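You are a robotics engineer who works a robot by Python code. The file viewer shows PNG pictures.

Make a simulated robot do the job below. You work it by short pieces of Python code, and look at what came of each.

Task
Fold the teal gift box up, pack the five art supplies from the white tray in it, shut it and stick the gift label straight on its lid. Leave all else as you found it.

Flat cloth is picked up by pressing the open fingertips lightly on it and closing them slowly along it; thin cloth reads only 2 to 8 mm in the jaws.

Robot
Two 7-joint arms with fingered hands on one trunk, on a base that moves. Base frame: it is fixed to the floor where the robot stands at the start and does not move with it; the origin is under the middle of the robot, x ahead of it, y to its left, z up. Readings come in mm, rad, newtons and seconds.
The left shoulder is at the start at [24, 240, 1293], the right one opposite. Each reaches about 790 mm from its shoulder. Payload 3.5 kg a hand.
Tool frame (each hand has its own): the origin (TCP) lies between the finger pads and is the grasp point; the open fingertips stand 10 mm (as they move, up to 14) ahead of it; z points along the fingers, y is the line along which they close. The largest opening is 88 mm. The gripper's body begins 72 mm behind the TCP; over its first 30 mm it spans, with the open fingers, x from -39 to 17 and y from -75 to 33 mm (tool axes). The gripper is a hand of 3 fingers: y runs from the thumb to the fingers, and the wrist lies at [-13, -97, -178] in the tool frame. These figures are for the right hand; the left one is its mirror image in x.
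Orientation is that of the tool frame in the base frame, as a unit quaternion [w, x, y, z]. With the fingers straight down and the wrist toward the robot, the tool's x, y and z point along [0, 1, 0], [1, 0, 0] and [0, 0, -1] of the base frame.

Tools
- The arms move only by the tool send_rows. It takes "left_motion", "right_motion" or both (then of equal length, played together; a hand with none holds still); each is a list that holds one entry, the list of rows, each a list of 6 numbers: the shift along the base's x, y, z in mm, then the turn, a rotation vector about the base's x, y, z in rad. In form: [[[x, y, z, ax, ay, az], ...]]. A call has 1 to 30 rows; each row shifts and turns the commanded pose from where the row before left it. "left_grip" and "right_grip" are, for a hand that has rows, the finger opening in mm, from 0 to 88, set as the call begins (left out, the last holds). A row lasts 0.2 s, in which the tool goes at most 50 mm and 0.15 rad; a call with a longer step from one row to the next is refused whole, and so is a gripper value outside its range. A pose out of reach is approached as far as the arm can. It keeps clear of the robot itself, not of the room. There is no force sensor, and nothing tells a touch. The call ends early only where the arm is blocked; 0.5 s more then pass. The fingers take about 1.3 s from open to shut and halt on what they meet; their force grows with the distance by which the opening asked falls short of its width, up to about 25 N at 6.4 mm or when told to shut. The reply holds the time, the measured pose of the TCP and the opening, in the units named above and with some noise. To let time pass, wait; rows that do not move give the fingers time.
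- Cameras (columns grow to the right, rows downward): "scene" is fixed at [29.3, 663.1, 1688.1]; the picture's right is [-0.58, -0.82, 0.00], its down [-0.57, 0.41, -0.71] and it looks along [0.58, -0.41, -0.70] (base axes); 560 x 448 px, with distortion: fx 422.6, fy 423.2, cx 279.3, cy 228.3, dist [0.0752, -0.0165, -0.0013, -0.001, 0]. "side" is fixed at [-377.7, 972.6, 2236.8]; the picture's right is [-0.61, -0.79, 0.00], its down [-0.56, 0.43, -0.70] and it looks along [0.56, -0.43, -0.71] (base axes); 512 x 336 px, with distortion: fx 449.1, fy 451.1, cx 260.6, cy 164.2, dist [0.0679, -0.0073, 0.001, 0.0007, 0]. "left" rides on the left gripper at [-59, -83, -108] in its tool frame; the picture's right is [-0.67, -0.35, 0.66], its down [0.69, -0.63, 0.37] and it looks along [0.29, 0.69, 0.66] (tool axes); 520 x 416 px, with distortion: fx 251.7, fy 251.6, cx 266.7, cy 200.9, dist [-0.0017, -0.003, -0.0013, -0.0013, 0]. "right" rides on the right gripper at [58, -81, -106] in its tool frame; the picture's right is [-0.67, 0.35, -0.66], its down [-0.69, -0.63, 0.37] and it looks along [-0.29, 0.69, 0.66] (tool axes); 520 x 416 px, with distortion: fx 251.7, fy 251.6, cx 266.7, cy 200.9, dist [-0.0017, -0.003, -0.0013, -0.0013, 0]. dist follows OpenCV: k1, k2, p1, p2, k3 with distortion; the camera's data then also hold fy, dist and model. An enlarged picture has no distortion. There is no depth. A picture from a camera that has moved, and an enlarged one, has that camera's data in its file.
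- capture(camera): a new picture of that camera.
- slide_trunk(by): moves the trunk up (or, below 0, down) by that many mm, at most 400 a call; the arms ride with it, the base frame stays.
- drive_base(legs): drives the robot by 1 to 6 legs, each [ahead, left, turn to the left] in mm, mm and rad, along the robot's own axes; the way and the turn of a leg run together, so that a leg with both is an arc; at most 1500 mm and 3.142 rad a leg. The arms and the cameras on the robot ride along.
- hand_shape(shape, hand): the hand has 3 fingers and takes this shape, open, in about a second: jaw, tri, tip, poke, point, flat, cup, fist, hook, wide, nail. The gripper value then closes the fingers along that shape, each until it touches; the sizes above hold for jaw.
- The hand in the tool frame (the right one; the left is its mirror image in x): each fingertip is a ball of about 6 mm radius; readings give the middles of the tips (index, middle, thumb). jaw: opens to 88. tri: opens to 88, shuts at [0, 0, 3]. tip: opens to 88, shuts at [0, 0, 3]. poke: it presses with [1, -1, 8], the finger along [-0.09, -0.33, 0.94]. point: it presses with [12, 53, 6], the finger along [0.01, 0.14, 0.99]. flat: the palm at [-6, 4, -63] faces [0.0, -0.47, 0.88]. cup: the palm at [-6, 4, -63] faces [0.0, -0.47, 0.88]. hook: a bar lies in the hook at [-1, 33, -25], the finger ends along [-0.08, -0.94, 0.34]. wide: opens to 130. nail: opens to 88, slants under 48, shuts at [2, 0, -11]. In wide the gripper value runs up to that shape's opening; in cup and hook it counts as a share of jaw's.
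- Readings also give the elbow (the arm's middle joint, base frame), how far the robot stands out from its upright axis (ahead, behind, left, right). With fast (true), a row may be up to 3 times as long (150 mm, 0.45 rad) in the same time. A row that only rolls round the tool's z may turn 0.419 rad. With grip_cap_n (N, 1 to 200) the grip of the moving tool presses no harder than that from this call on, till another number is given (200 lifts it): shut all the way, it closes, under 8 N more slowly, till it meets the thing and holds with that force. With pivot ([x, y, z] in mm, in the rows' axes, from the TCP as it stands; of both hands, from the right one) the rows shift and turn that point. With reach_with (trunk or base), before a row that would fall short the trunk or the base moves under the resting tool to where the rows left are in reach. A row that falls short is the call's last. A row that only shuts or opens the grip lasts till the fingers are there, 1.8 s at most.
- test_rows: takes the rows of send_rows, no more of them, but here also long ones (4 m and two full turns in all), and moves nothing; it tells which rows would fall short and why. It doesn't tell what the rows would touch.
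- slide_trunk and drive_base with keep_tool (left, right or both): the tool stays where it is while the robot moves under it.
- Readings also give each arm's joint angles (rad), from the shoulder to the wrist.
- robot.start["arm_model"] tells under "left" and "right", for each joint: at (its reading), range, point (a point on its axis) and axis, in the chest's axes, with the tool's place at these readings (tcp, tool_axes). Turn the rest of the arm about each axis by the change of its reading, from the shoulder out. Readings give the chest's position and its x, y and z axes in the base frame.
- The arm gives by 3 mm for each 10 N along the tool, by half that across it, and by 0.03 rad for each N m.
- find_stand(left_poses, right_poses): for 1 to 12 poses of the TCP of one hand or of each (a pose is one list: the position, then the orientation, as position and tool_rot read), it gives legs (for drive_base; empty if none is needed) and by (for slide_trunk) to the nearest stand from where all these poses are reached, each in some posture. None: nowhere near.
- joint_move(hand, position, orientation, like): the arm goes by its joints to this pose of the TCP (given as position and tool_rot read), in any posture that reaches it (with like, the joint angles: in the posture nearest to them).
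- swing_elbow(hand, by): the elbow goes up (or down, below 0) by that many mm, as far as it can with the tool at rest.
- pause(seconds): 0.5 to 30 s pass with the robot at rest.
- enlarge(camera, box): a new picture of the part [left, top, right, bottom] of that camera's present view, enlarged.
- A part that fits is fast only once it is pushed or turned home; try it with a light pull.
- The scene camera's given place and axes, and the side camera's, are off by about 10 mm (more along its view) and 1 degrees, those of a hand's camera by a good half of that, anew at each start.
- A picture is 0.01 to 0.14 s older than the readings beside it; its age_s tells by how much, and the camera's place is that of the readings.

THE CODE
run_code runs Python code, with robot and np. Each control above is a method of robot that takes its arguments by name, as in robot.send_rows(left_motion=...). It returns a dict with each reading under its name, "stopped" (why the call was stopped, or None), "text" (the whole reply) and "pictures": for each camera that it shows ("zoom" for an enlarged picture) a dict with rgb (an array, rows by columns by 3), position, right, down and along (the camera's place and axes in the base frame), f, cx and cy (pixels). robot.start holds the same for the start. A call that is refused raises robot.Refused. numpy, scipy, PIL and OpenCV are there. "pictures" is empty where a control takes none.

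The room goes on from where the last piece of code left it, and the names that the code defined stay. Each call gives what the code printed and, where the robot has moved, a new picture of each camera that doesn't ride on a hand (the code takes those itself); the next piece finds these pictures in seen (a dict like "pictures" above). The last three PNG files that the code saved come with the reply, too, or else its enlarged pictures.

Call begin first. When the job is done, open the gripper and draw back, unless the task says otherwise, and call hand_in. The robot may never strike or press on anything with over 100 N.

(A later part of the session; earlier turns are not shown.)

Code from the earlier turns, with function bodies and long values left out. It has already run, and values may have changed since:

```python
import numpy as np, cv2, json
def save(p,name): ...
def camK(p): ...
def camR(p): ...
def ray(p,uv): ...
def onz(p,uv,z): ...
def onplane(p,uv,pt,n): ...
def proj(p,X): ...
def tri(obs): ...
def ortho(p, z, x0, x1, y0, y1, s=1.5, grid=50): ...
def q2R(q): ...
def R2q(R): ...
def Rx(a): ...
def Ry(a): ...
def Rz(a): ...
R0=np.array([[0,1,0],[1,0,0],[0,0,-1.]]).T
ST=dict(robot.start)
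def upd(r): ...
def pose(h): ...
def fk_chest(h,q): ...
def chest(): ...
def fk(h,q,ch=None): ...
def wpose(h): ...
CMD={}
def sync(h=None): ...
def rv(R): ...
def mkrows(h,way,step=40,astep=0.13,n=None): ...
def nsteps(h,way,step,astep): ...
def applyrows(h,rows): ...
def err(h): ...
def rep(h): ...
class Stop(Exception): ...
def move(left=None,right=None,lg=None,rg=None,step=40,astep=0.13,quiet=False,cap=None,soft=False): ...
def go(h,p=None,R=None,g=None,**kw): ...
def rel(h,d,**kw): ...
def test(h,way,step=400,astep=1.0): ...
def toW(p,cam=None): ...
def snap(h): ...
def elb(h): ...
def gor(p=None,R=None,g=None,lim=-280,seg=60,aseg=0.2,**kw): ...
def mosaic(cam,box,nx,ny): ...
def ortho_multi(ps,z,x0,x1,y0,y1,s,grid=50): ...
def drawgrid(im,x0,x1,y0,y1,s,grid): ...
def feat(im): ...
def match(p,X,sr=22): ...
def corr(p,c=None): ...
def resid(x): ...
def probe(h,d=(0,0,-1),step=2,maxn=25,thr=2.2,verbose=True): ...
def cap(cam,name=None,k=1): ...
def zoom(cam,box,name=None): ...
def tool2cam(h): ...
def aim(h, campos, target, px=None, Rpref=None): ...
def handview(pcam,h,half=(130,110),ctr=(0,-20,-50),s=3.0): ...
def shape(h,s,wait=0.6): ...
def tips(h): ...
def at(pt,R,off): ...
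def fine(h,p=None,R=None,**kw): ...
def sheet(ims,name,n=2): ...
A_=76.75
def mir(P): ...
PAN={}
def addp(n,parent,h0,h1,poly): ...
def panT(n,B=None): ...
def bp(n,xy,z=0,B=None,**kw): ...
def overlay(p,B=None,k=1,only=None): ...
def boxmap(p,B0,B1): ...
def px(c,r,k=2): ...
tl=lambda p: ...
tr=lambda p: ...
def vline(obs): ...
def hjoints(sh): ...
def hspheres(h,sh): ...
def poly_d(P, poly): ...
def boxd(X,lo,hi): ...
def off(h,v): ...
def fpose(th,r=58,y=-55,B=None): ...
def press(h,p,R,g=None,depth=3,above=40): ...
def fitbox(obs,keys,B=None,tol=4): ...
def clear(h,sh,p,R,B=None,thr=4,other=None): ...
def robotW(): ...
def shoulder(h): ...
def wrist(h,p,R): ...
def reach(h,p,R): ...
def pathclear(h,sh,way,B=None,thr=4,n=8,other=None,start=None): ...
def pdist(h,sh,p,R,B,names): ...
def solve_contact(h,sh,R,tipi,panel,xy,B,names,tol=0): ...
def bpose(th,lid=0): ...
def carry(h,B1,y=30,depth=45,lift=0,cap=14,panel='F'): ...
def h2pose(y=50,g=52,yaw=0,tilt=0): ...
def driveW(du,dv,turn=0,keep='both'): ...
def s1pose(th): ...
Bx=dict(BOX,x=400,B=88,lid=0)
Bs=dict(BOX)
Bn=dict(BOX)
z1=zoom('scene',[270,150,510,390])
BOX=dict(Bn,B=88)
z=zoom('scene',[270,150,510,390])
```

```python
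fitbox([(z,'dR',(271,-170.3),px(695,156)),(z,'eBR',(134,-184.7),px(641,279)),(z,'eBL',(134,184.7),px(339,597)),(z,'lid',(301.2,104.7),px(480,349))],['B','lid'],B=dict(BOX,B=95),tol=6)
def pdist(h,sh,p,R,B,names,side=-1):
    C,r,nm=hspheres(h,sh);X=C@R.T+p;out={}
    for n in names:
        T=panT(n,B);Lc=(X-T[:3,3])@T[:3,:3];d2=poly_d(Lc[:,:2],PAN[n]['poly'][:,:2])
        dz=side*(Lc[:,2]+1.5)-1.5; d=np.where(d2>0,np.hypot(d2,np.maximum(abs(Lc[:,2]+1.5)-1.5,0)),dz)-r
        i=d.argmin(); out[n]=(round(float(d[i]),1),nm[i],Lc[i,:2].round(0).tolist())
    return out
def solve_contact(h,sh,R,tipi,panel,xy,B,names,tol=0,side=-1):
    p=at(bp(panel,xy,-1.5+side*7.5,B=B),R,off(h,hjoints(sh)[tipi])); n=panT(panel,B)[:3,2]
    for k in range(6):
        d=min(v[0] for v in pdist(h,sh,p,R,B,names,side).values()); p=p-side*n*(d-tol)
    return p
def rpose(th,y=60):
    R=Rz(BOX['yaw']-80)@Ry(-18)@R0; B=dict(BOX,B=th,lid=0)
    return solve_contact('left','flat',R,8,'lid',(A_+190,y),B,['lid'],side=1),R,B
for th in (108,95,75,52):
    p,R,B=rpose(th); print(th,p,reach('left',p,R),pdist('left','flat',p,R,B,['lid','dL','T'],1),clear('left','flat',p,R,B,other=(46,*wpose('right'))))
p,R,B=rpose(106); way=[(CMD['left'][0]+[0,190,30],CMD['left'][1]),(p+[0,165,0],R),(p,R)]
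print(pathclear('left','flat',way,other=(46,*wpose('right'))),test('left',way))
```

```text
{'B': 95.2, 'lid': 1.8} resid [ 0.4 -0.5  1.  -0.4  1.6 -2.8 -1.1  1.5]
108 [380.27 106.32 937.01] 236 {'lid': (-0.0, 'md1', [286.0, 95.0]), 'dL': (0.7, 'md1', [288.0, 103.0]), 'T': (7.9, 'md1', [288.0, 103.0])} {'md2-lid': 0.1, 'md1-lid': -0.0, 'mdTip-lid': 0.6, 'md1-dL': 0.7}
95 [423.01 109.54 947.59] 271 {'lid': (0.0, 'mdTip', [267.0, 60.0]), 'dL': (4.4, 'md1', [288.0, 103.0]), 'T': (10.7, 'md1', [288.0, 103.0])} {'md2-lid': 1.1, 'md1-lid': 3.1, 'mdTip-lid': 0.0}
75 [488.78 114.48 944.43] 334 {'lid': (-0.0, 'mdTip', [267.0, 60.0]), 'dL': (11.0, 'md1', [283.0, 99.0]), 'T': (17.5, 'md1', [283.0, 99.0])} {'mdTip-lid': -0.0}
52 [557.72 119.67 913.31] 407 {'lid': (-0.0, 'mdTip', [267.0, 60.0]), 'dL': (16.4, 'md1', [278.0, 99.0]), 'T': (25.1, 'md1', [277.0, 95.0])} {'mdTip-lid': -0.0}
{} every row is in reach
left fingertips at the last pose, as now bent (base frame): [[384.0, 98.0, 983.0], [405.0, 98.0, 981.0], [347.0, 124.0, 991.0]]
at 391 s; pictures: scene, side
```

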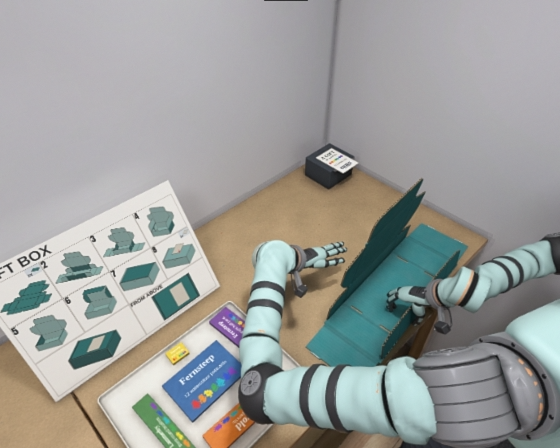

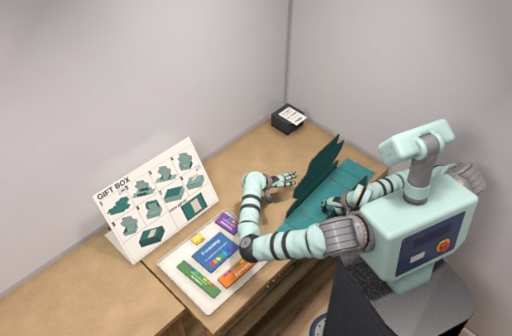

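```python
def rpose(th,y=60,r=150):
    R=Rz(BOX['yaw']-82)@Ry(-18)@R0; B=dict(BOX,B=th,lid=0)
    return solve_contact('left','flat',R,8,'lid',(A_+r,y),B,['lid'],side=1),R,B
p,R,B=rpose(106); way=[(CMD['left'][0]+[0,190,30],CMD['left'][1]),(p+[0,165,0],R),(p,R)]
print(pathclear('left','flat',way,other=(46,*wpose('right'))),test('left',way))
move(left=way,step=25)
sync('left')
for th in (95,85,75,65,57,50):
    p,R,B=rpose(th); go('left',p,R,step=8,quiet=True)
print(err('left')[0],ST['left_fingertips'][1],err('right')[0])
z1=zoom('scene',[250,150,510,390])
for th in (62,75,88,100):
    p,R,B=rpose(th); go('left',p,R,step=8,quiet=True)
upd(robot.pause(seconds=1.5)); BOX.update(B=86,lid=1)
z=zoom('scene',[270,150,510,390]); save(overlay(z,k=2),'a.png'); sheet([overlay(cap('left')),overlay(z1,dict(BOX,B=52,lid=0))],'b.png')
```

```text
{} every row is in reach
left fingertips at the last pose, as now bent (base frame): [[394.0, 102.0, 944.0], [415.0, 100.0, 942.0], [358.0, 129.0, 952.0]]
left: p=[400.75 110.67 900.2 ] err=[ 1.21  2.15 -0.42] rot=[0.09 0.02 0.16] w=0.0 elbow=[ 291.51  529.42 1005.7 ] q=[0.319, 1.073, -0.471, 2.374, 1.288, -0.916, 0.241]
[-0.99 -0.34 -0.29] [8.6, 90.7, -17.3] [0.35 0.93 4.27]
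at 409 s; pictures: scene, side, a.png, b.png
```

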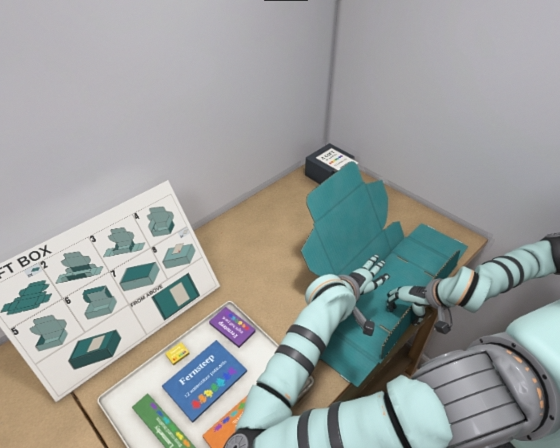

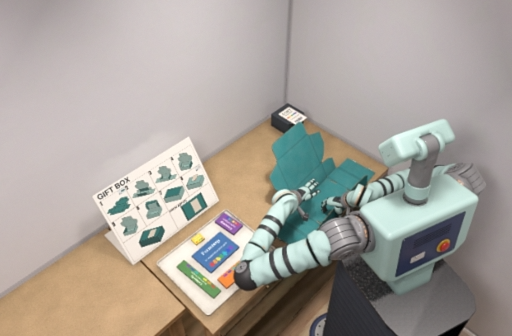

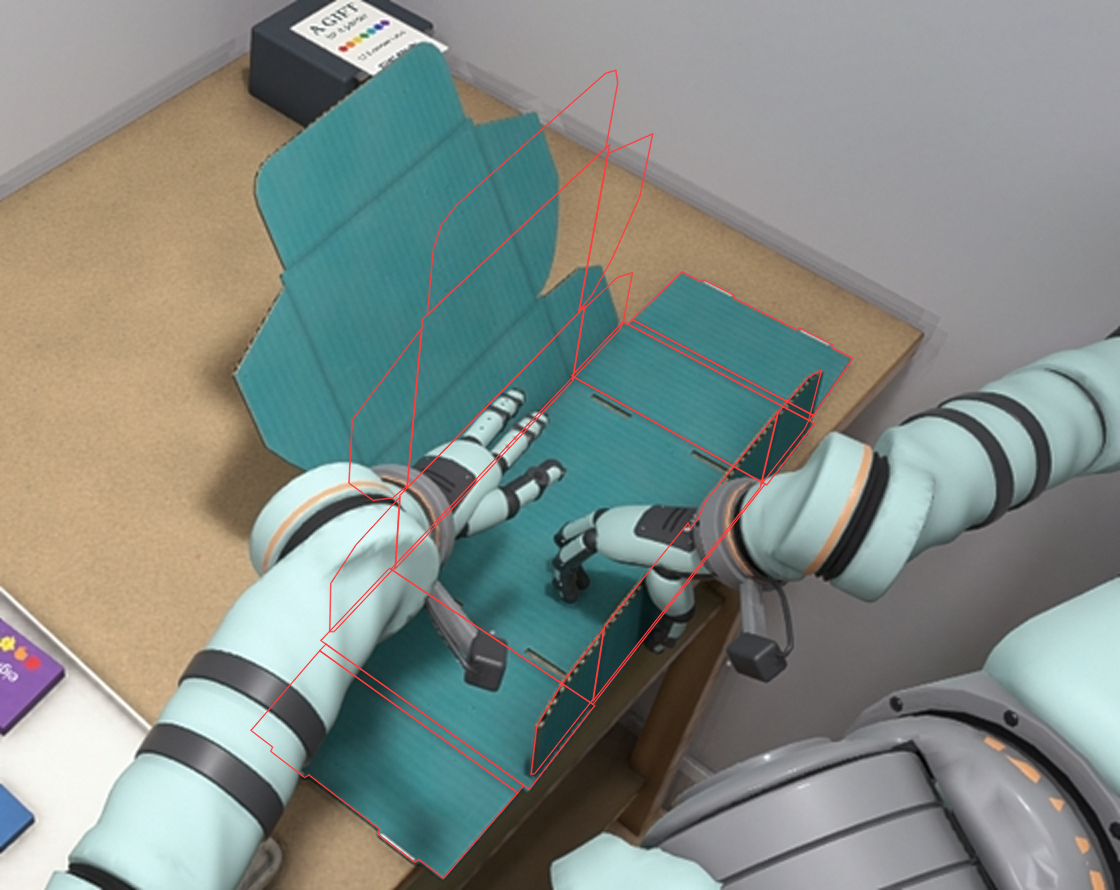

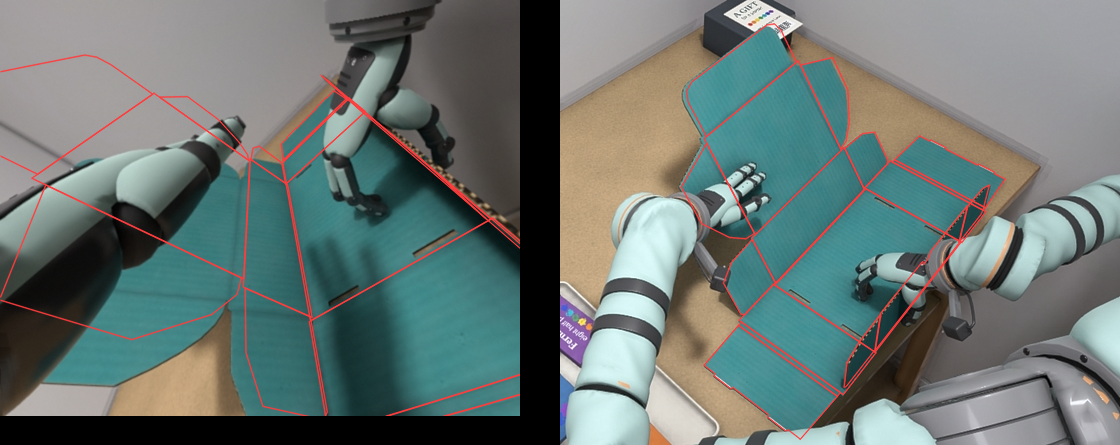

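```python
Bn=dict(BOX,B=58,lid=0); BOX=dict(Bs)
p,R,B=s1pose(46)
way=[(CMD['left'][0]+[0,170,0],CMD['left'][1]),(p+[0,160,25],R),(p,R)]
print(pathclear('left','flat',way,Bn,other=(46,*wpose('right'))),test('left',way))
move(left=way,step=25); upd(robot.pause(seconds=0.5)); sync('left')
for th in (58,70,82,97,112,122,127,131):
    p,R,B=s1pose(th); go('left',p,R,step=6,quiet=True)
print(err('left')[0],ST['left_fingertips'][2],err('right')[0])
z1=zoom('scene',[270,150,510,390])
for th in (120,105,90,75):
    p,R,B=s1pose(th); go('left',p,R,step=8,quiet=True)
upd(robot.pause(seconds=1.5)); BOX=dict(Bn,B=88,lid=1)
z=zoom('scene',[270,150,510,390]); save(overlay(z,k=2),'a.png'); sheet([overlay(cap('left')),overlay(z1,dict(BOX,B=124,lid=2))],'b.png')
```

```text
{} every row is in reach
left fingertips at the last pose, as now bent (base frame): [[567.0, 113.0, 869.0], [587.0, 106.0, 869.0], [540.0, 150.0, 876.0]]
left: p=[591.74  91.76 823.3 ] err=[-1.35 -0.92  1.31] rot=[-0.06  0.19 -0.31] w=0.0 elbow=[377.1  404.39 991.  ] q=[0.757, 0.742, -0.546, 1.225, 2.176, -1.222, -0.899]
[ 3.01  0.09 -0.78] [-34.9, 47.0, -40.3] [0.15 0.96 4.37]
at 430 s; pictures: scene, side, a.png, b.png
```

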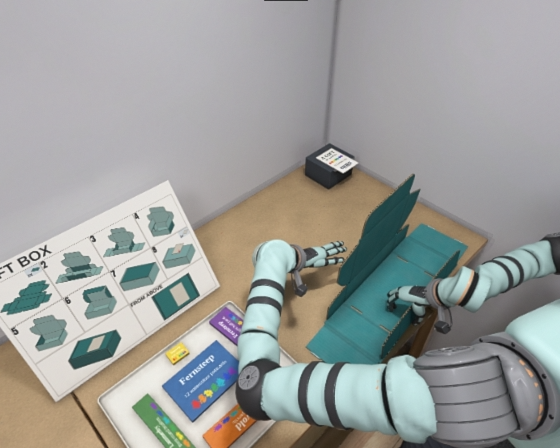

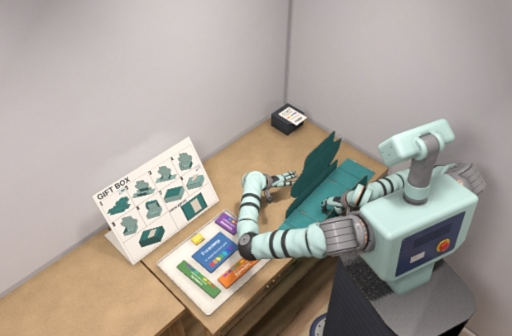

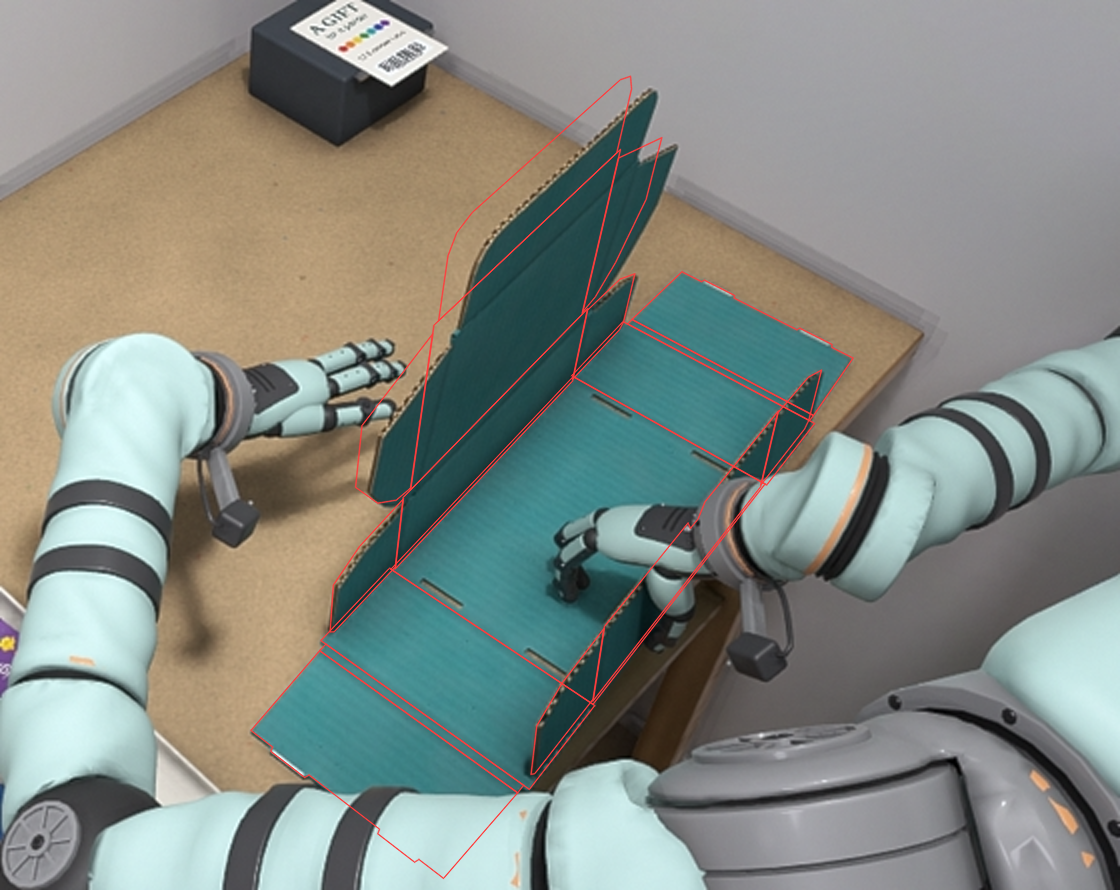

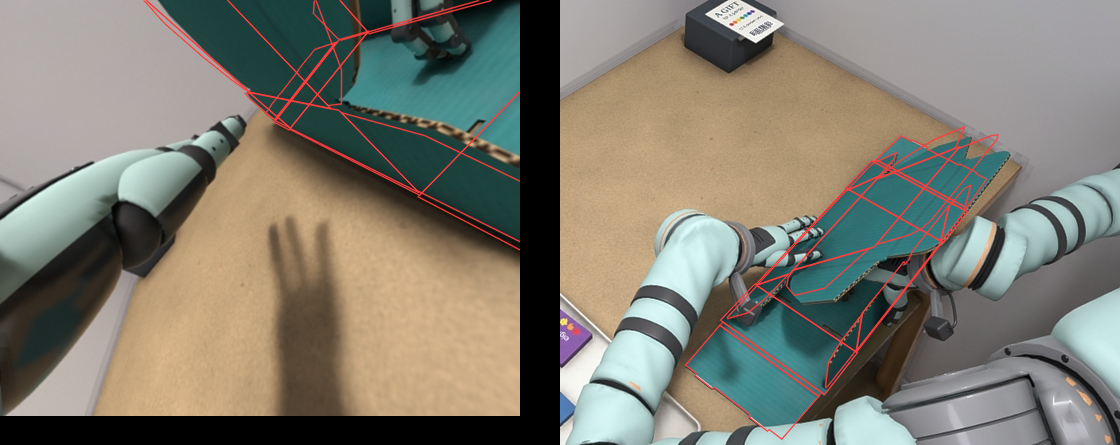

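```python
BOX.update(B=90.5,lid=2.3,F=96)
def epose(ear,th,h='left',r=52,hh=42,yaw=-90,tilt=-15,tip=8,sh='flat'):
    sx=1 if ear[1]=='B' else -1; sy=1 if ear[2]=='L' else -1
    R=Rz(BOX['yaw']+yaw)@Ry(tilt)@R0; B=dict(BOX,**{ear:th})
    return solve_contact(h,sh,R,tip,ear,(sx*(A_+hh),sy*(112.5+r)),B,[ear]),R,B
oth=(46,*wpose('right'))
for th in (-15,0,20,45,70,90,110,125):
    p,R,B=epose('eBL',th,r=46); print(th,p,reach('left',p,R),pdist('left','flat',p,R,B,['eBL']),clear('left','flat',p,R,B,other=oth),{k:v for k,v in clear('right',*oth,B,thr=10).items() if 'eB' in k})
p,R,B=epose('eBL',-15,r=46)
way=[(CMD['left'][0]+[0,90,0],CMD['left'][1]),(p+[15,0,0],R),(p,R)]
print(pathclear('left','flat',way),test('left',way))
```

```text
-15 [496.93 208.61 805.55] 411 {'eBL': (0.0, 'ix2', [125.0, 184.0])} {'ix2-eBL': 0.0, 'ixTip-eBL': 2.1} {}
0 [478.84 217.41 805.4 ] 396 {'eBL': (-0.0, 'ixTip', [117.0, 169.0])} {'ix2-eBL': 0.5, 'ixTip-eBL': -0.0} {}
20 [456.9  220.49 805.21] 378 {'eBL': (0.0, 'ixTip', [117.0, 175.0])} {'ixTip-eBL': 0.0} {}
45 [429.99 210.01 804.97] 355 {'eBL': (0.0, 'ixTip', [117.0, 179.0])} {'ixTip-eBL': 0.0} {}
70 [413.61 189.22 804.81] 341 {'eBL': (-0.0, 'mdTip', [119.0, 159.0])} {'ixTip-eBL': 3.1, 'mdTip-eBL': -0.0} {}
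90 [409.44 173.58 804.76] 337 {'eBL': (0.0, 'mdTip', [119.0, 159.0])} {'mdTip-eBL': 0.0} {}
110 [410.86 157.46 804.76] 338 {'eBL': (-0.0, 'mdTip', [119.0, 158.0])} {'mdTip-eBL': -0.0} {}
125 [415.52 146.22 804.8 ] 343 {'eBL': (0.0, 'mdTip', [119.0, 159.0])} {'mdTip-eBL': 0.0} {}
{'thTip-eBL': 2.3} every row is in reach
left fingertips at the last pose, as now bent (base frame): [[467.0, 210.0, 845.0], [488.0, 206.0, 844.0], [436.0, 240.0, 855.0]]
at 430 s; pictures: scene, side
```

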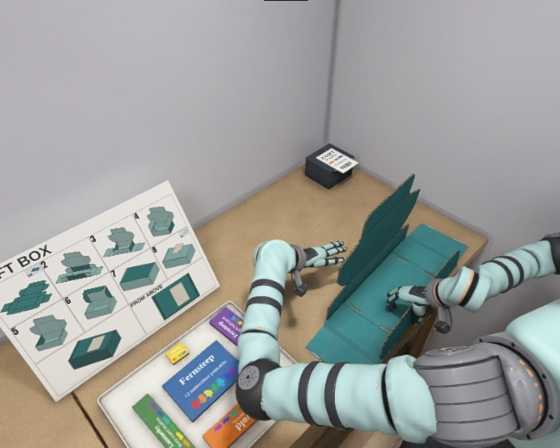

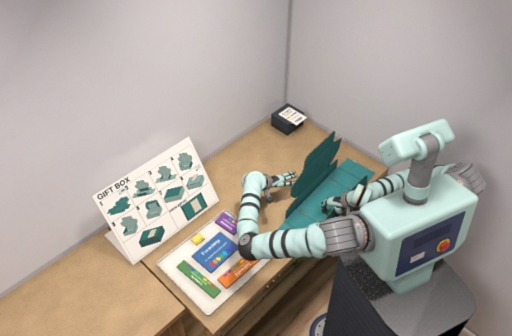

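```python
go('left',CMD['left'][0]+[10,120,40],step=25)
shape('left','jaw'); go('left',g=0,quiet=True); upd(robot.pause(seconds=0.5)); sync('left')
def epose(ear,th,h='left',r=50,hh=38,yaw=-90,tilt=-38,tip=5,sh=0):
    sx=1 if ear[1]=='B' else -1; sy=1 if ear[2]=='L' else -1
    R=Rz(BOX['yaw']+yaw)@Ry(tilt)@R0; B=dict(BOX,**{ear:th})
    return solve_contact(h,sh,R,tip,ear,(sx*(A_+hh),sy*(112.5+r)),B,[ear]),R,B
for th in (-15,0,20,45,70,90,110,125):
    p,R,B=epose('eBL',th); print(th,p,reach('left',p,R),pdist('left',0,p,R,B,['eBL']),clear('left',0,p,R,B,other=oth))
p,R,B=epose('eBL',-15)
way=[(p+[15,60,30],R),(p+[10,0,0],R),(p,R)]
print(tips('left'),pathclear('left',0,way),test('left',way))
```

```text
left: p=[558.78 213.52 892.6 ] err=[ 0.59 -0.3  -1.88] rot=[-0.01 -0.16  0.29] w=0.0 elbow=[ 339.27  510.71 1044.6 ] q=[0.557, 1.134, -0.415, 1.59, 2.351, -1.295, -0.77]
-15 [494.73 140.8  840.22] 423 {'eBL': (-0.0, 'th1', [118.0, 187.0])} {'ix2-eBL': 0.7, 'th1-eBL': -0.0, 'thTip-eBL': 1.0, 'ix1-eBL': 1.9, 'ixTip-eBL': 2.1}
0 [479.77 144.24 840.09] 411 {'eBL': (0.0, 'ix2', [127.0, 165.0])} {'ix2-eBL': 0.0, 'ix1-eBL': 2.1, 'ixTip-eBL': 0.5}
20 [461.45 142.62 839.93] 396 {'eBL': (-0.0, 'ix2', [127.0, 165.0])} {'ix2-eBL': -0.0, 'ix1-eBL': 3.7, 'ixTip-eBL': 0.5}
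45 [441.63 132.   839.75] 380 {'eBL': (0.0, 'ixTip', [115.0, 162.0])} {'ix2-eBL': 0.3, 'ixTip-eBL': 0.0}
70 [428.54 114.46 839.63] 370 {'eBL': (-0.0, 'ixTip', [115.0, 162.0])} {'ix2-eBL': 1.1, 'md2-eBL': 0.9, 'ixTip-eBL': -0.0, 'md1-eBL': 3.1, 'mdTip-eBL': 1.4}
90 [423.94 101.23 839.58] 367 {'eBL': (0.0, 'md2', [130.0, 149.0])} {'md2-eBL': 0.0, 'ixTip-eBL': 3.8, 'md1-eBL': 2.4, 'mdTip-eBL': 0.5}
110 [422.65  87.35 839.56] 368 {'eBL': (0.0, 'md2', [130.0, 151.0])} {'md2-eBL': 0.0, 'md1-eBL': 2.3, 'mdTip-eBL': 0.5}
125 [424.42  76.13 839.57] 370 {'eBL': (-0.0, 'md2', [130.0, 154.0])} {'md2-eBL': -0.0, 'md1-eBL': 2.0, 'mdTip-eBL': 0.5}
[[553.53 214.69 890.32]
 [568.91 212.28 891.37]
 [560.22 212.74 892.62]] {} every row is in reach
left fingertips at the last pose, as now bent (base frame): [[463.0, 216.0, 838.0], [478.0, 218.0, 839.0], [470.0, 217.0, 841.0]]
at 438 s; pictures: scene, side
```

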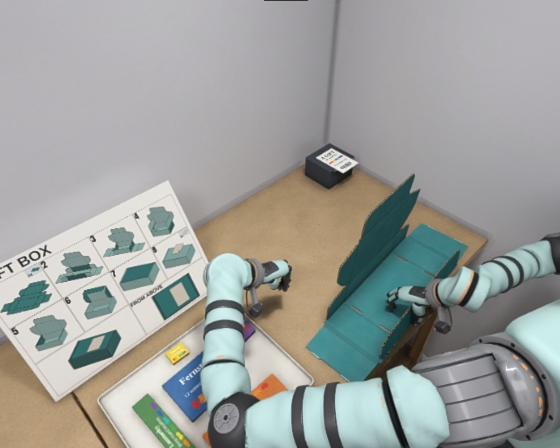

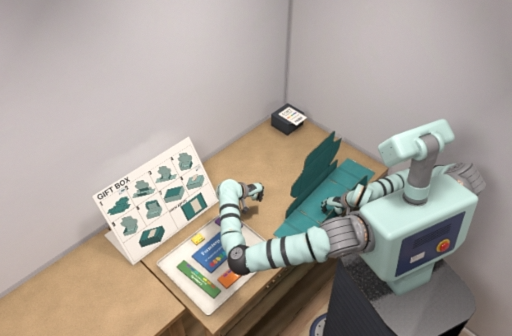

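```python
kw=dict(tilt=-45,hh=42,r=52)
p,R,B=epose('eBL',-15,**kw)
way=[(p+[15,60,30],R),(p+[10,0,0],R),(p,R)]
print(pathclear('left',0,way),[clear('left',0,*epose('eBL',t,**kw),thr=-0.5) for t in (0,45,90,125)])
move(left=way,step=20); upd(robot.pause(seconds=0.5)); sync('left')
move(left=[epose('eBL',t,**kw)[:2] for t in (0,15,30,45,60,75,90)],step=6); z1=zoom('scene',[290,220,460,356])
move(left=[epose('eBL',t,**kw)[:2] for t in (105,122)],step=5); z2=zoom('scene',[290,220,460,356]); c2=cap('right')
move(left=[epose('eBL',t,**kw)[:2] for t in (105,90,75,60)],step=8); rel('left',[0,40,20],quiet=True); z3=zoom('scene',[290,220,460,356]); c3=cap('right')
sheet([overlay(z1,dict(BOX,eBL=90)),overlay(z2,dict(BOX,eBL=122)),overlay(z3,dict(BOX,eBL=88)),overlay(c2,dict(BOX,eBL=122)),overlay(c3,dict(BOX,eBL=88)),overlay(cap('left'),dict(BOX,eBL=88))],'a.png',3)
```

```text
{} [{}, {}, {}, {}]
left: p=[496.16 144.16 843.8 ] err=[1.39 1.31 0.09] rot=[ 0.13  0.03 -0.01] w=0.0 elbow=[243.42 478.31 925.4 ] q=[0.178, 0.71, -0.173, 1.67, 2.382, -1.072, -1.168]
left: p=[421.57  98.97 843.4 ] err=[-0.47 -0.25  0.36] rot=[ 0.03 -0.01 -0.12] w=0.0 elbow=[202.75 486.17 909.6 ] q=[0.056, 0.668, -0.271, 1.932, 2.135, -0.855, -1.107]
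left: p=[420.4   74.96 844.5 ] err=[-2.71 -1.06  1.46] rot=[ 0.03 -0.01 -0.12] w=0.0 elbow=[211.41 470.52 904.7 ] q=[0.103, 0.639, -0.323, 1.925, 2.056, -0.808, -1.068]
left: p=[428.78 122.13 842.7 ] err=[-2.22 -0.92 -0.44] rot=[ 0.13  0.03 -0.01] w=0.0 elbow=[197.67 492.44 916.2 ] q=[0.031, 0.691, -0.215, 1.906, 2.224, -0.922, -1.141]
at 450 s; pictures: scene, side, a.png
```

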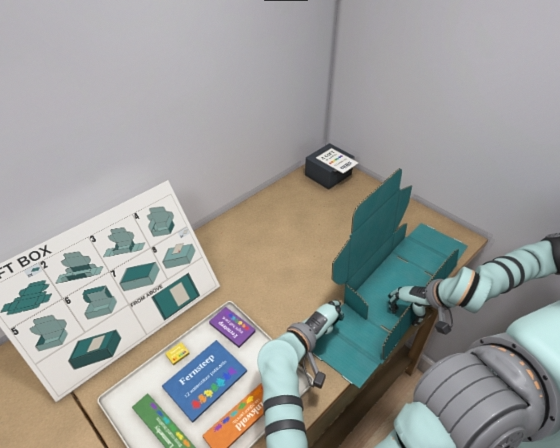

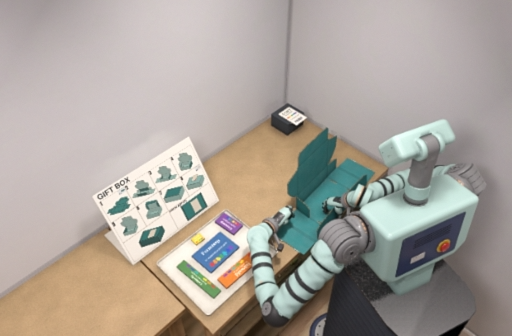

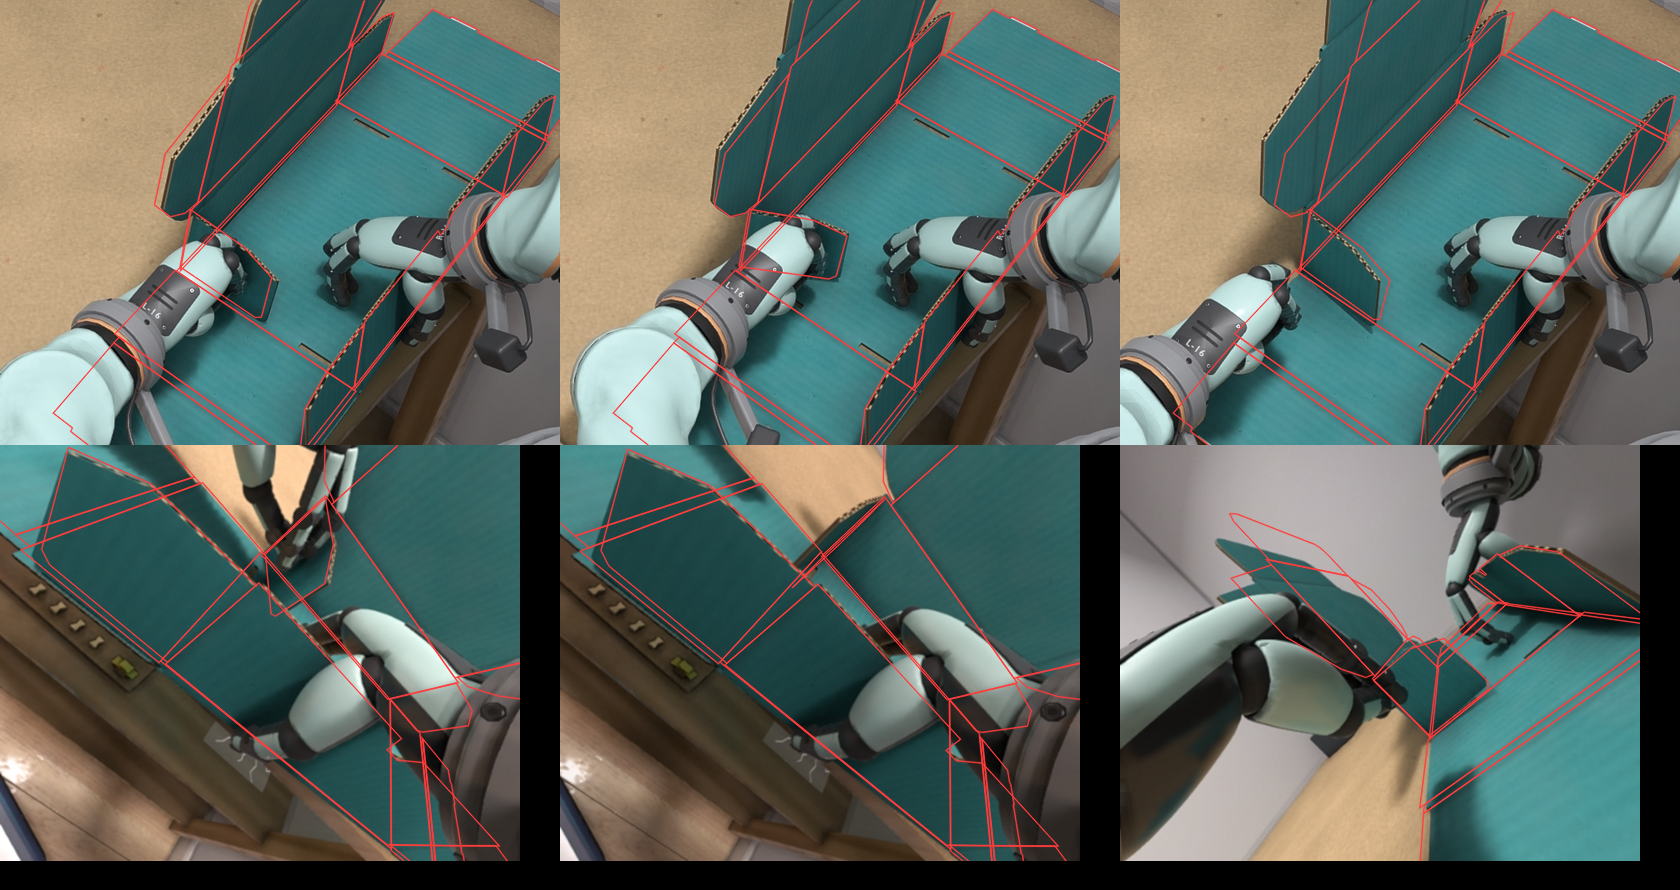

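```python
BOX.update(B=87,lid=2)
move(left=[epose('eBL',t,**kw)[:2] for t in (60,85,105,118,127)],step=6,quiet=True)
move(left=[epose('eBL',t,**kw)[:2] for t in (105,90,75,60)],step=8,quiet=True); rel('left',[0,40,0],quiet=True)
BOX['eBL']=88
# shift the hold
p,R=h2pose(y=0,g=47)
go('right',CMD['right'][0]+[0,0,14],step=5,quiet=True); upd(robot.pause(seconds=0.5)); sync('right')
gor(p+[0,0,12],R,step=15); go('right',p-[0,0,4.5],R,step=4); print(tips('right'))
oth=(46,*wpose('right'))
kwF=dict(tilt=-45,hh=42,r=52,tip=8)
for th in (-15,0,20,45,70,90,110,125):
    p,R,B=epose('eFL',th,**kwF); B['F']=np.interp(th,[0,40],[96,91]); print(th,p,reach('left',p,R),pdist('left',0,p,R,B,['eFL']),{k:v for k,v in clear('left',0,p,R,B,other=oth).items() if 'eFL' not in k},{k:v for k,v in clear('right',*oth,B,thr=10).items() if 'eF' in k})
p,R,B=epose('eFL',-15,**kwF)
way=[(CMD['left'][0]+[0,35,0],R),(p+[-12,50,0],R),(p+[-10,0,0],R),(p,R)]
print(pathclear('left',0,way),test('left',way+[epose('eFL',t,**kwF)[:2] for t in (45,90,125)]))
z=zoom('scene',[290,220,460,356]); save(overlay(z,k=2),'a.png')
```

```text
elbow out [ 141.21 -320.44  977.1 ]
-> [ 101.82 -285.95  921.2 ]
right: p=[345.99 -33.03 823.3 ] err=[-0.87 -0.1  -0.63] rot=[0.09 0.24 0.19] w=45.6 elbow=[ 101.82 -285.95  921.2 ] q=[0.639, 0.492, -0.983, 2.196, 0.815, -1.878, 1.508]
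Traceback (most recent call last):
  File "code73", line 9, in <module>
    gor(p+[0,0,12],R,step=15); go('right',p-[0,0,4.5],R,step=4); print(tips('right'))
    ~~~^^^^^^^^^^^^^^^^^^^^^^
  File "code13", line 10, in gor
    if elb(h)[1]<lim: rep(h); raise Stop('elbow')
                              ^^^^^^^^^^^^^^^^^^^
Stop: elbow
at 460 s; pictures: scene, side
```

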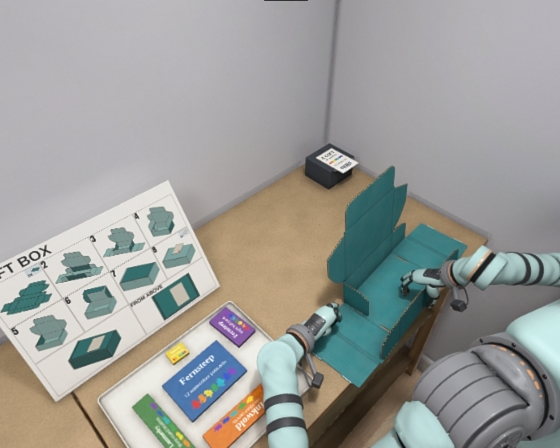

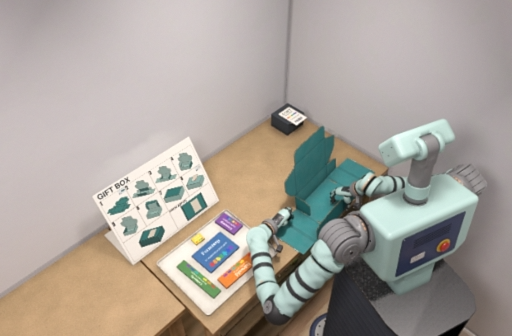

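```python
driveW(-40,25); rep('right'); rep('left')
driveW(-30,0,turn=8); rep('right'); rep('left')
driveW(0,0,turn=8); rep('right'); rep('left')
```

```text
robot (np.float64(-36.2), np.float64(132.8), np.float64(-19.8)) [473.0, 257.0, 508.0, 415.0]
right: p=[347.24 -34.75 824.1 ] err=[0. 0. 0.] rot=[0. 0. 0.] w=45.6 elbow=[  74.66 -275.27  936.6 ] q=[0.703, 0.532, -0.927, 2.086, 0.853, -1.744, 1.398]
left: p=[435.95 161.59 846.7 ] err=[0. 0. 0.] rot=[0. 0. 0.] w=0.0 elbow=[192.87 512.03 924.5 ] q=[0.133, 0.721, -0.188, 1.758, 2.344, -1.009, -1.161]
robot (np.float64(-64.3), np.float64(132.4), np.float64(-11.3)) [507.0, 258.0, 472.0, 448.0]
right: p=[346.96 -32.68 823.6 ] err=[0. 0. 0.] rot=[0. 0. 0.] w=45.6 elbow=[  83.84 -280.57  943.3 ] q=[0.649, 0.625, -0.838, 2.1, 0.859, -1.74, 1.433]
left: p=[435.43 162.18 847.4 ] err=[0. 0. 0.] rot=[0. 0. 0.] w=0.0 elbow=[177.24 490.01 923.1 ] q=[0.407, 0.621, -0.318, 1.524, 2.351, -1.122, -1.127]
robot (np.float64(-64.5), np.float64(131.1), np.float64(-3.4)) [535.0, 260.0, 431.0, 491.0]
right: p=[347.21 -33.02 823.7 ] err=[0. 0. 0.] rot=[0. 0. 0.] w=45.6 elbow=[ 103.27 -292.15  945.7 ] q=[0.518, 0.752, -0.752, 2.22, 0.843, -1.77, 1.524]
left: p=[435.22 162.11 847.8 ] err=[0. 0. 0.] rot=[0. 0. 0.] w=0.0 elbow=[168.85 477.97 925.6 ] q=[0.574, 0.501, -0.421, 1.377, 2.339, -1.196, -1.117]
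at 468 s; pictures: scene, side
```

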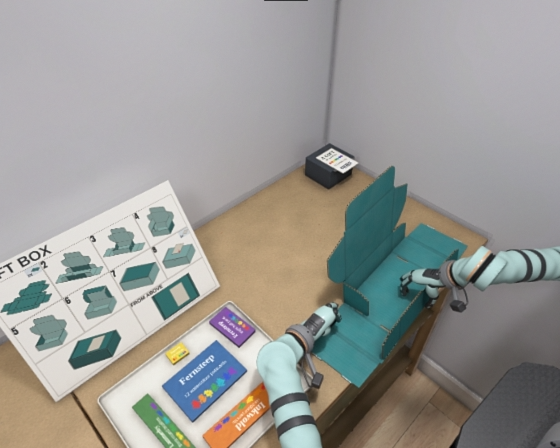

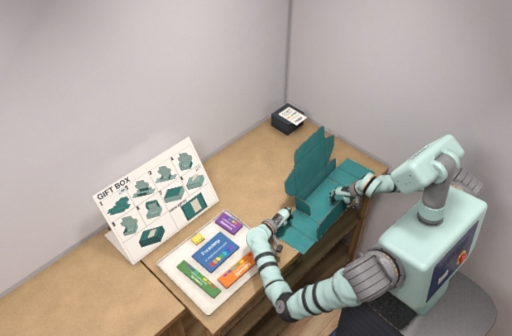

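```python
upd(robot.swing_elbow(hand='right',by=-50)); rep('right'); upd(robot.pause(seconds=0.5)); sync('right')
p,R=h2pose(y=0,g=47)
go('right',p+[0,0,8],R,quiet=True); go('right',p-[0,0,4.5],R,step=4); print(tips('right'))
oth=(46,*wpose('right'))
kwF=dict(tilt=-45,hh=42,r=52,tip=8)
for th in (-15,0,20,45,70,90,110,125):
    p,R,B=epose('eFL',th,**kwF); B['F']=np.interp(th,[0,40],[96,91]); print(th,p,reach('left',p,R),pdist('left',0,p,R,B,['eFL']),{k:v for k,v in clear('left',0,p,R,B,other=oth).items() if 'eFL' not in k},{k:v for k,v in clear('right',*oth,B,thr=10).items() if 'eF' in k})
p,R,B=epose('eFL',-15,**kwF)
way=[(CMD['left'][0]+[0,35,0],R),(p+[-12,50,0],R),(p+[-10,0,0],R),(p,R)]
print(pathclear('left',0,way),test('left',way+[epose('eFL',t,**kwF)[:2] for t in (45,90,125)]))
z=zoom('scene',[290,220,460,356]); save(overlay(z,k=2),'a.png')
```

```text
right: p=[347.21 -33.02 824.  ] err=[0.  0.  0.3] rot=[0.17 0.16 0.  ] w=45.6 elbow=[  59.75 -244.76  895.9 ] q=[0.353, 0.529, -0.534, 2.208, 0.787, -1.862, 1.283]
right: p=[347.28 -31.92 812.4 ] err=[0.42 1.02 4.97] rot=[ 0.28 -0.99  0.19] w=45.6 elbow=[  58.18 -247.65  896.7 ] q=[0.337, 0.536, -0.56, 2.182, 0.721, -1.785, 1.264]
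[[374.57 -25.06 810.1 ]
 [377.22 -38.49 810.68]
 [317.41 -34.36 810.27]]
-15 [289.22 127.52 844.73] 380 {'eFL': (0.0, 'mdTip', [-119.0, 164.0])} {} {}
0 [302.03 132.2  843.35] 390 {'eFL': (-0.0, 'mdTip', [-119.0, 164.0])} {} {}
20 [320.16 132.99 841.44] 405 {'eFL': (-2.1, 'md2', [-133.0, 163.0])} {} {}
45 [340.74 125.8  839.34] 423 {'eFL': (-3.4, 'md2', [-131.0, 165.0])} {} {}
70 [356.6  110.95 837.79] 438 {'eFL': (-1.6, 'md2', [-129.0, 167.0])} {} {}
90 [364.18  94.86 837.13] 447 {'eFL': (-0.0, 'md2', [-129.0, 168.0])} {} {}
110 [366.55  78.95 837.  ] 452 {'eFL': (1.2, 'ixTip', [-113.0, 156.0])} {} {}
125 [365.71  67.67 837.18] 454 {'eFL': (2.0, 'ixTip', [-113.0, 157.0])} {} {}
{} every row is in reach
left fingertips at the last pose, as now bent (base frame): [[346.0, 124.0, 834.0], [361.0, 126.0, 835.0], [353.0, 125.0, 837.0]]
at 471 s; pictures: scene, side, a.png
```

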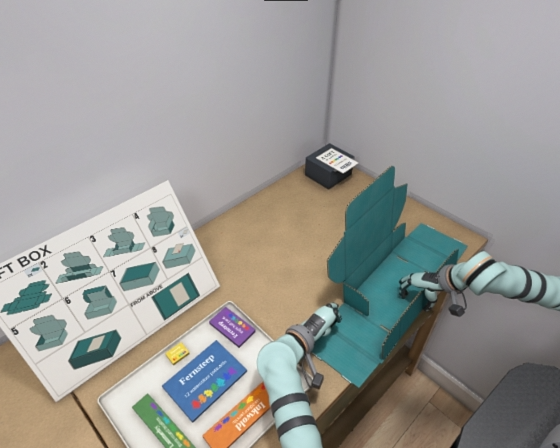

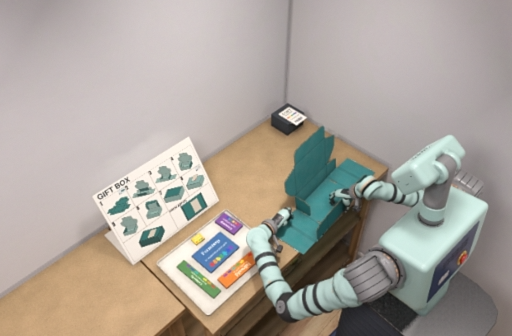

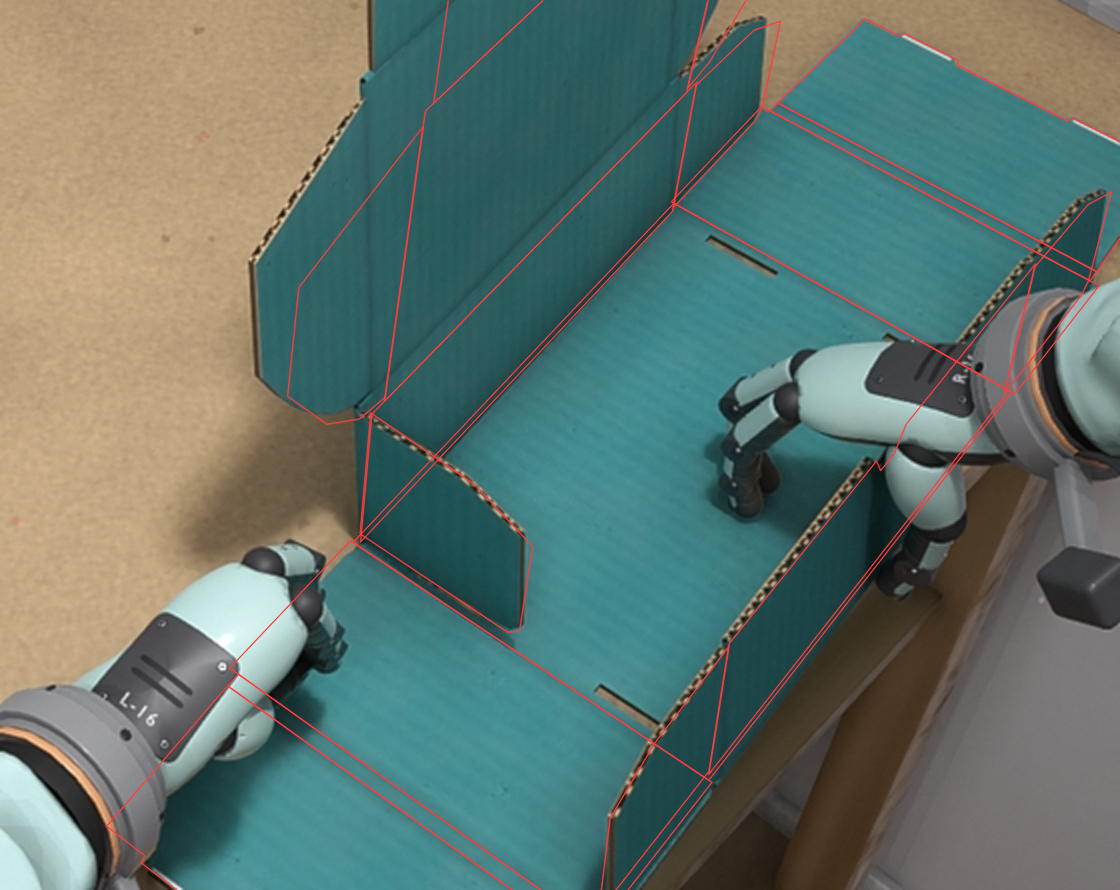

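```python
fitbox([(z,'dL',(271,170.3),px(254,262)),(z,'eBR',(134,-184.7),px(763,19)),(z,'lid',(301.2,104.7),px(366,76)),(z,'eBL',(134,184.7),px(523,532))],['B','lid','eBL'],B=dict(BOX,B=81),tol=6)
move(left=way,step=20); upd(robot.pause(seconds=0.5)); sync('left')
def efl(t):
    BOX['F']=float(np.interp(t,[0,40],[96,91])); return epose('eFL',t,**kwF)[:2]
move(left=[efl(t) for t in (0,15,30,45,60,75,90)],step=6); z1=zoom('scene',[290,220,460,356])
move(left=[efl(t) for t in (105,116,125)],step=5); z2=zoom('scene',[290,220,460,356])
move(left=[efl(t) for t in (105,90,75,60)],step=8); rel('left',[0,40,10],quiet=True); upd(robot.pause(seconds=5)); z=zoom('scene',[290,220,460,356]); c3=cap('right')
BOX['eFL']=88
save(overlay(z,k=2),'a.png'); sheet([overlay(z2,dict(BOX,eFL=125)),overlay(c3),overlay(cap('left'))],'b.png',3)
```

```text
{'B': 82.4, 'lid': 0.2, 'eBL': 87.6} resid [-2.  -1.   3.6 -1.4  0.7  2.8 -0.8 -0.8]
left: p=[288.37 129.28 842.8 ] err=[-0.84  1.76 -1.93] rot=[-0.12 -0.   -0.11] w=0.0 elbow=[ 61.38 500.66 887.1 ] q=[0.211, 0.525, -0.501, 1.923, 2.002, -0.956, -1.0]
left: p=[363.22  97.48 843.8 ] err=[2.41 2.88 1.92] rot=[-0.12  0.04 -0.01] w=0.0 elbow=[127.32 461.26 894.4 ] q=[0.435, 0.419, -0.506, 1.642, 2.059, -0.998, -1.026]
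left: p=[363.65  68.25 842.8 ] err=[1.31 0.84 0.91] rot=[-0.13 -0.11 -0.07] w=0.0 elbow=[133.29 443.31 891.4 ] q=[0.468, 0.36, -0.545, 1.611, 1.993, -0.955, -1.012]
left: p=[349.64 118.46 843.  ] err=[2.43 0.51 0.91] rot=[-0.13 -0.11 -0.07] w=0.0 elbow=[113.19 477.47 892.4 ] q=[0.377, 0.464, -0.487, 1.709, 2.082, -1.012, -1.028]
at 490 s; pictures: scene, side, a.png, b.png
```

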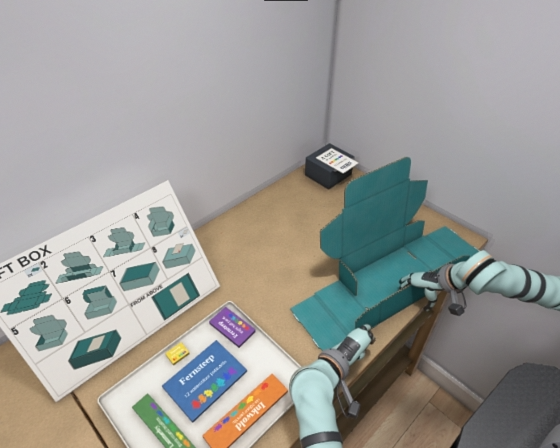

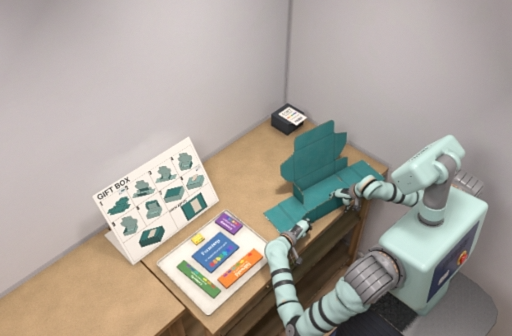

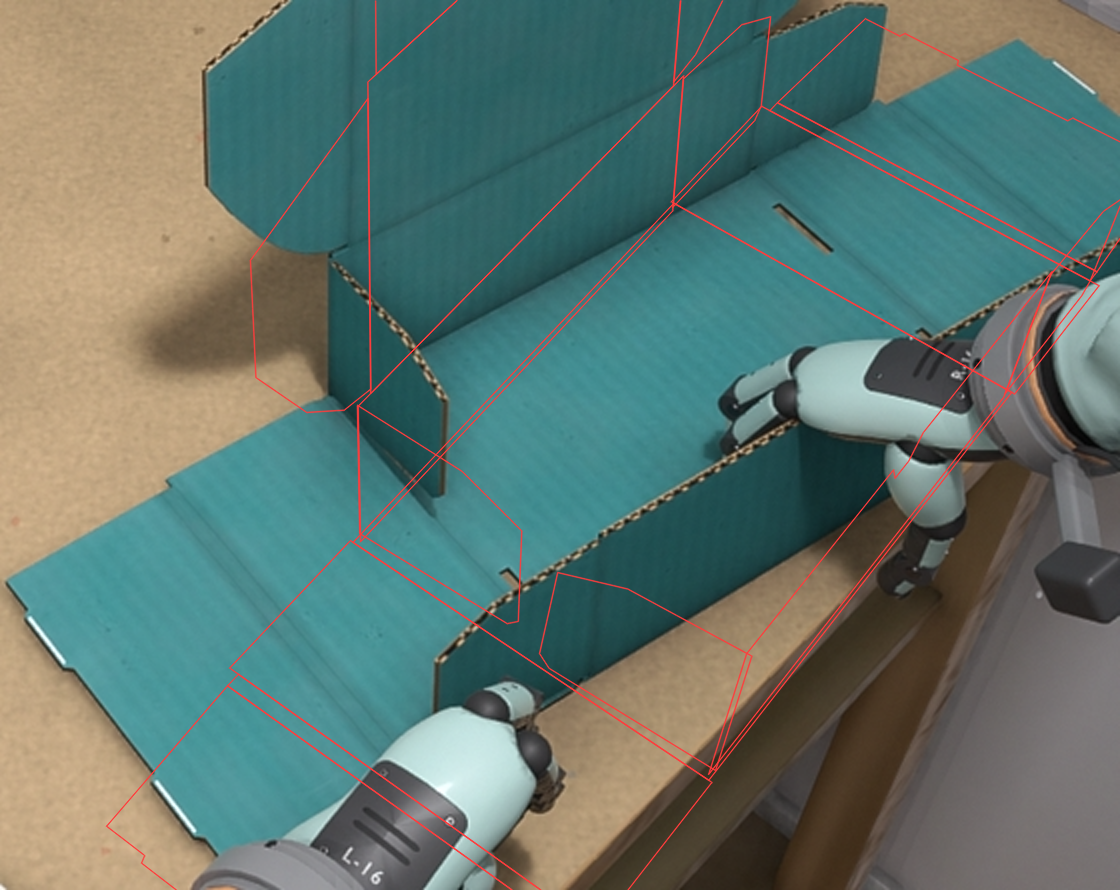

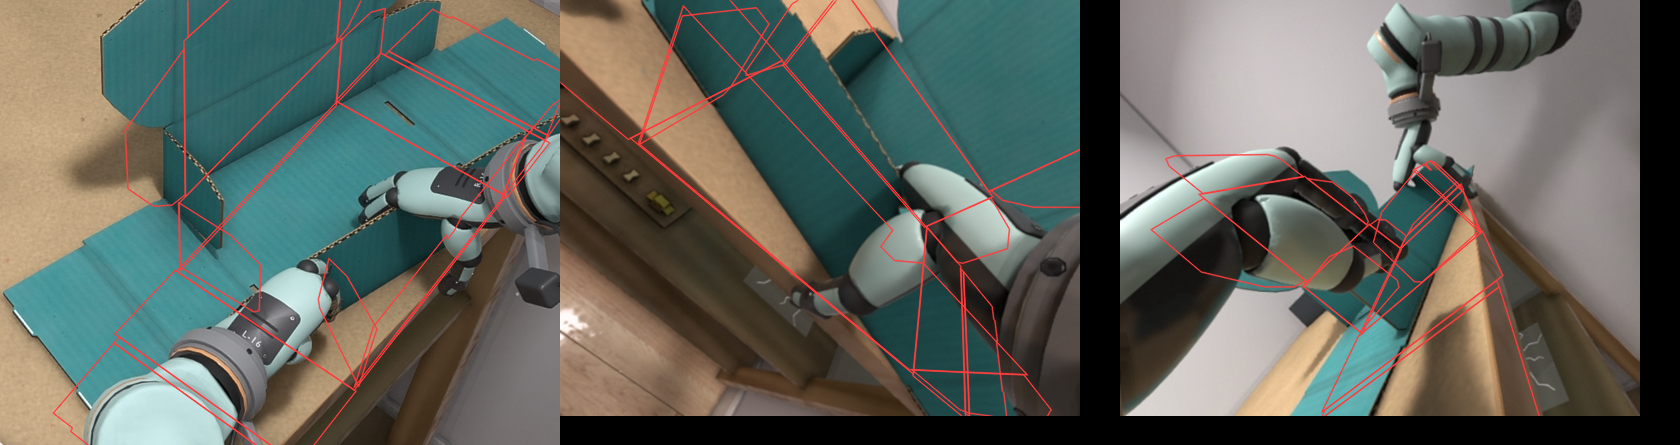

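```python
BOX.update(eFL=0,F=96)
fitbox([(z,'iL',(71,270),px(8,583)),(z,'iR',(71,-270),px(1017,39)),(z,'base',(40.5,-108.7),px(803,228)),(z,'dL',(271,170.3),px(206,71)),(z,'eBR',(134,-184.7),px(884,6)),(z,'eFL',(-134,184.7),px(438,660)),(z,'eBL',(134,184.7),px(444,398)),(z,'F',(-151.7,112.5),px(598,538))],['x','y','yaw','B','F','eBL','eFL'],B=dict(BOX,x=430,yaw=-13),tol=6)
print(clear('right',46,*wpose('right'),thr=8),tips('right'),err('right'),ST['right_fingertips'])
print(bp('iL',(-71,273)),bp('iR',(-71,-273)))
save(overlay(z,k=2),'a.png')
```

```text
{'x': 425.1, 'y': -50.7, 'yaw': -11.8, 'B': 81.9, 'F': 97.7, 'eBL': 86.1, 'eFL': 0.7} resid [-0.8 -0.1 -0.2 -0.2 -0.3 -0.6 -1.9  0.2  1.9 -0.9 -0.8  0.8  0.8  1.6  1.5 -1.7]
{'ixTip-base': 1.3, 'mdTip-base': 1.1, 'palm-F': -2.3, 'ix1-F': 1.4, 'thTip-table': 6.1, 'ixTip-table': 4.3, 'mdTip-table': 4.1} [[378.42 -24.56 809.26]
 [379.23 -38.13 809.28]
 [318.73 -33.7  810.56]] (array([2.08, 1.26, 5.47]), array([ 0.39, -0.42, -0.06])) [[4.9, 29.9, 3.9], [-8.7, 29.7, 3.8], [0.2, -30.3, 2.1]]
[411.43 231.05 803.  ] [ 299.77 -303.41  803.  ]
at 490 s; pictures: a.png
```

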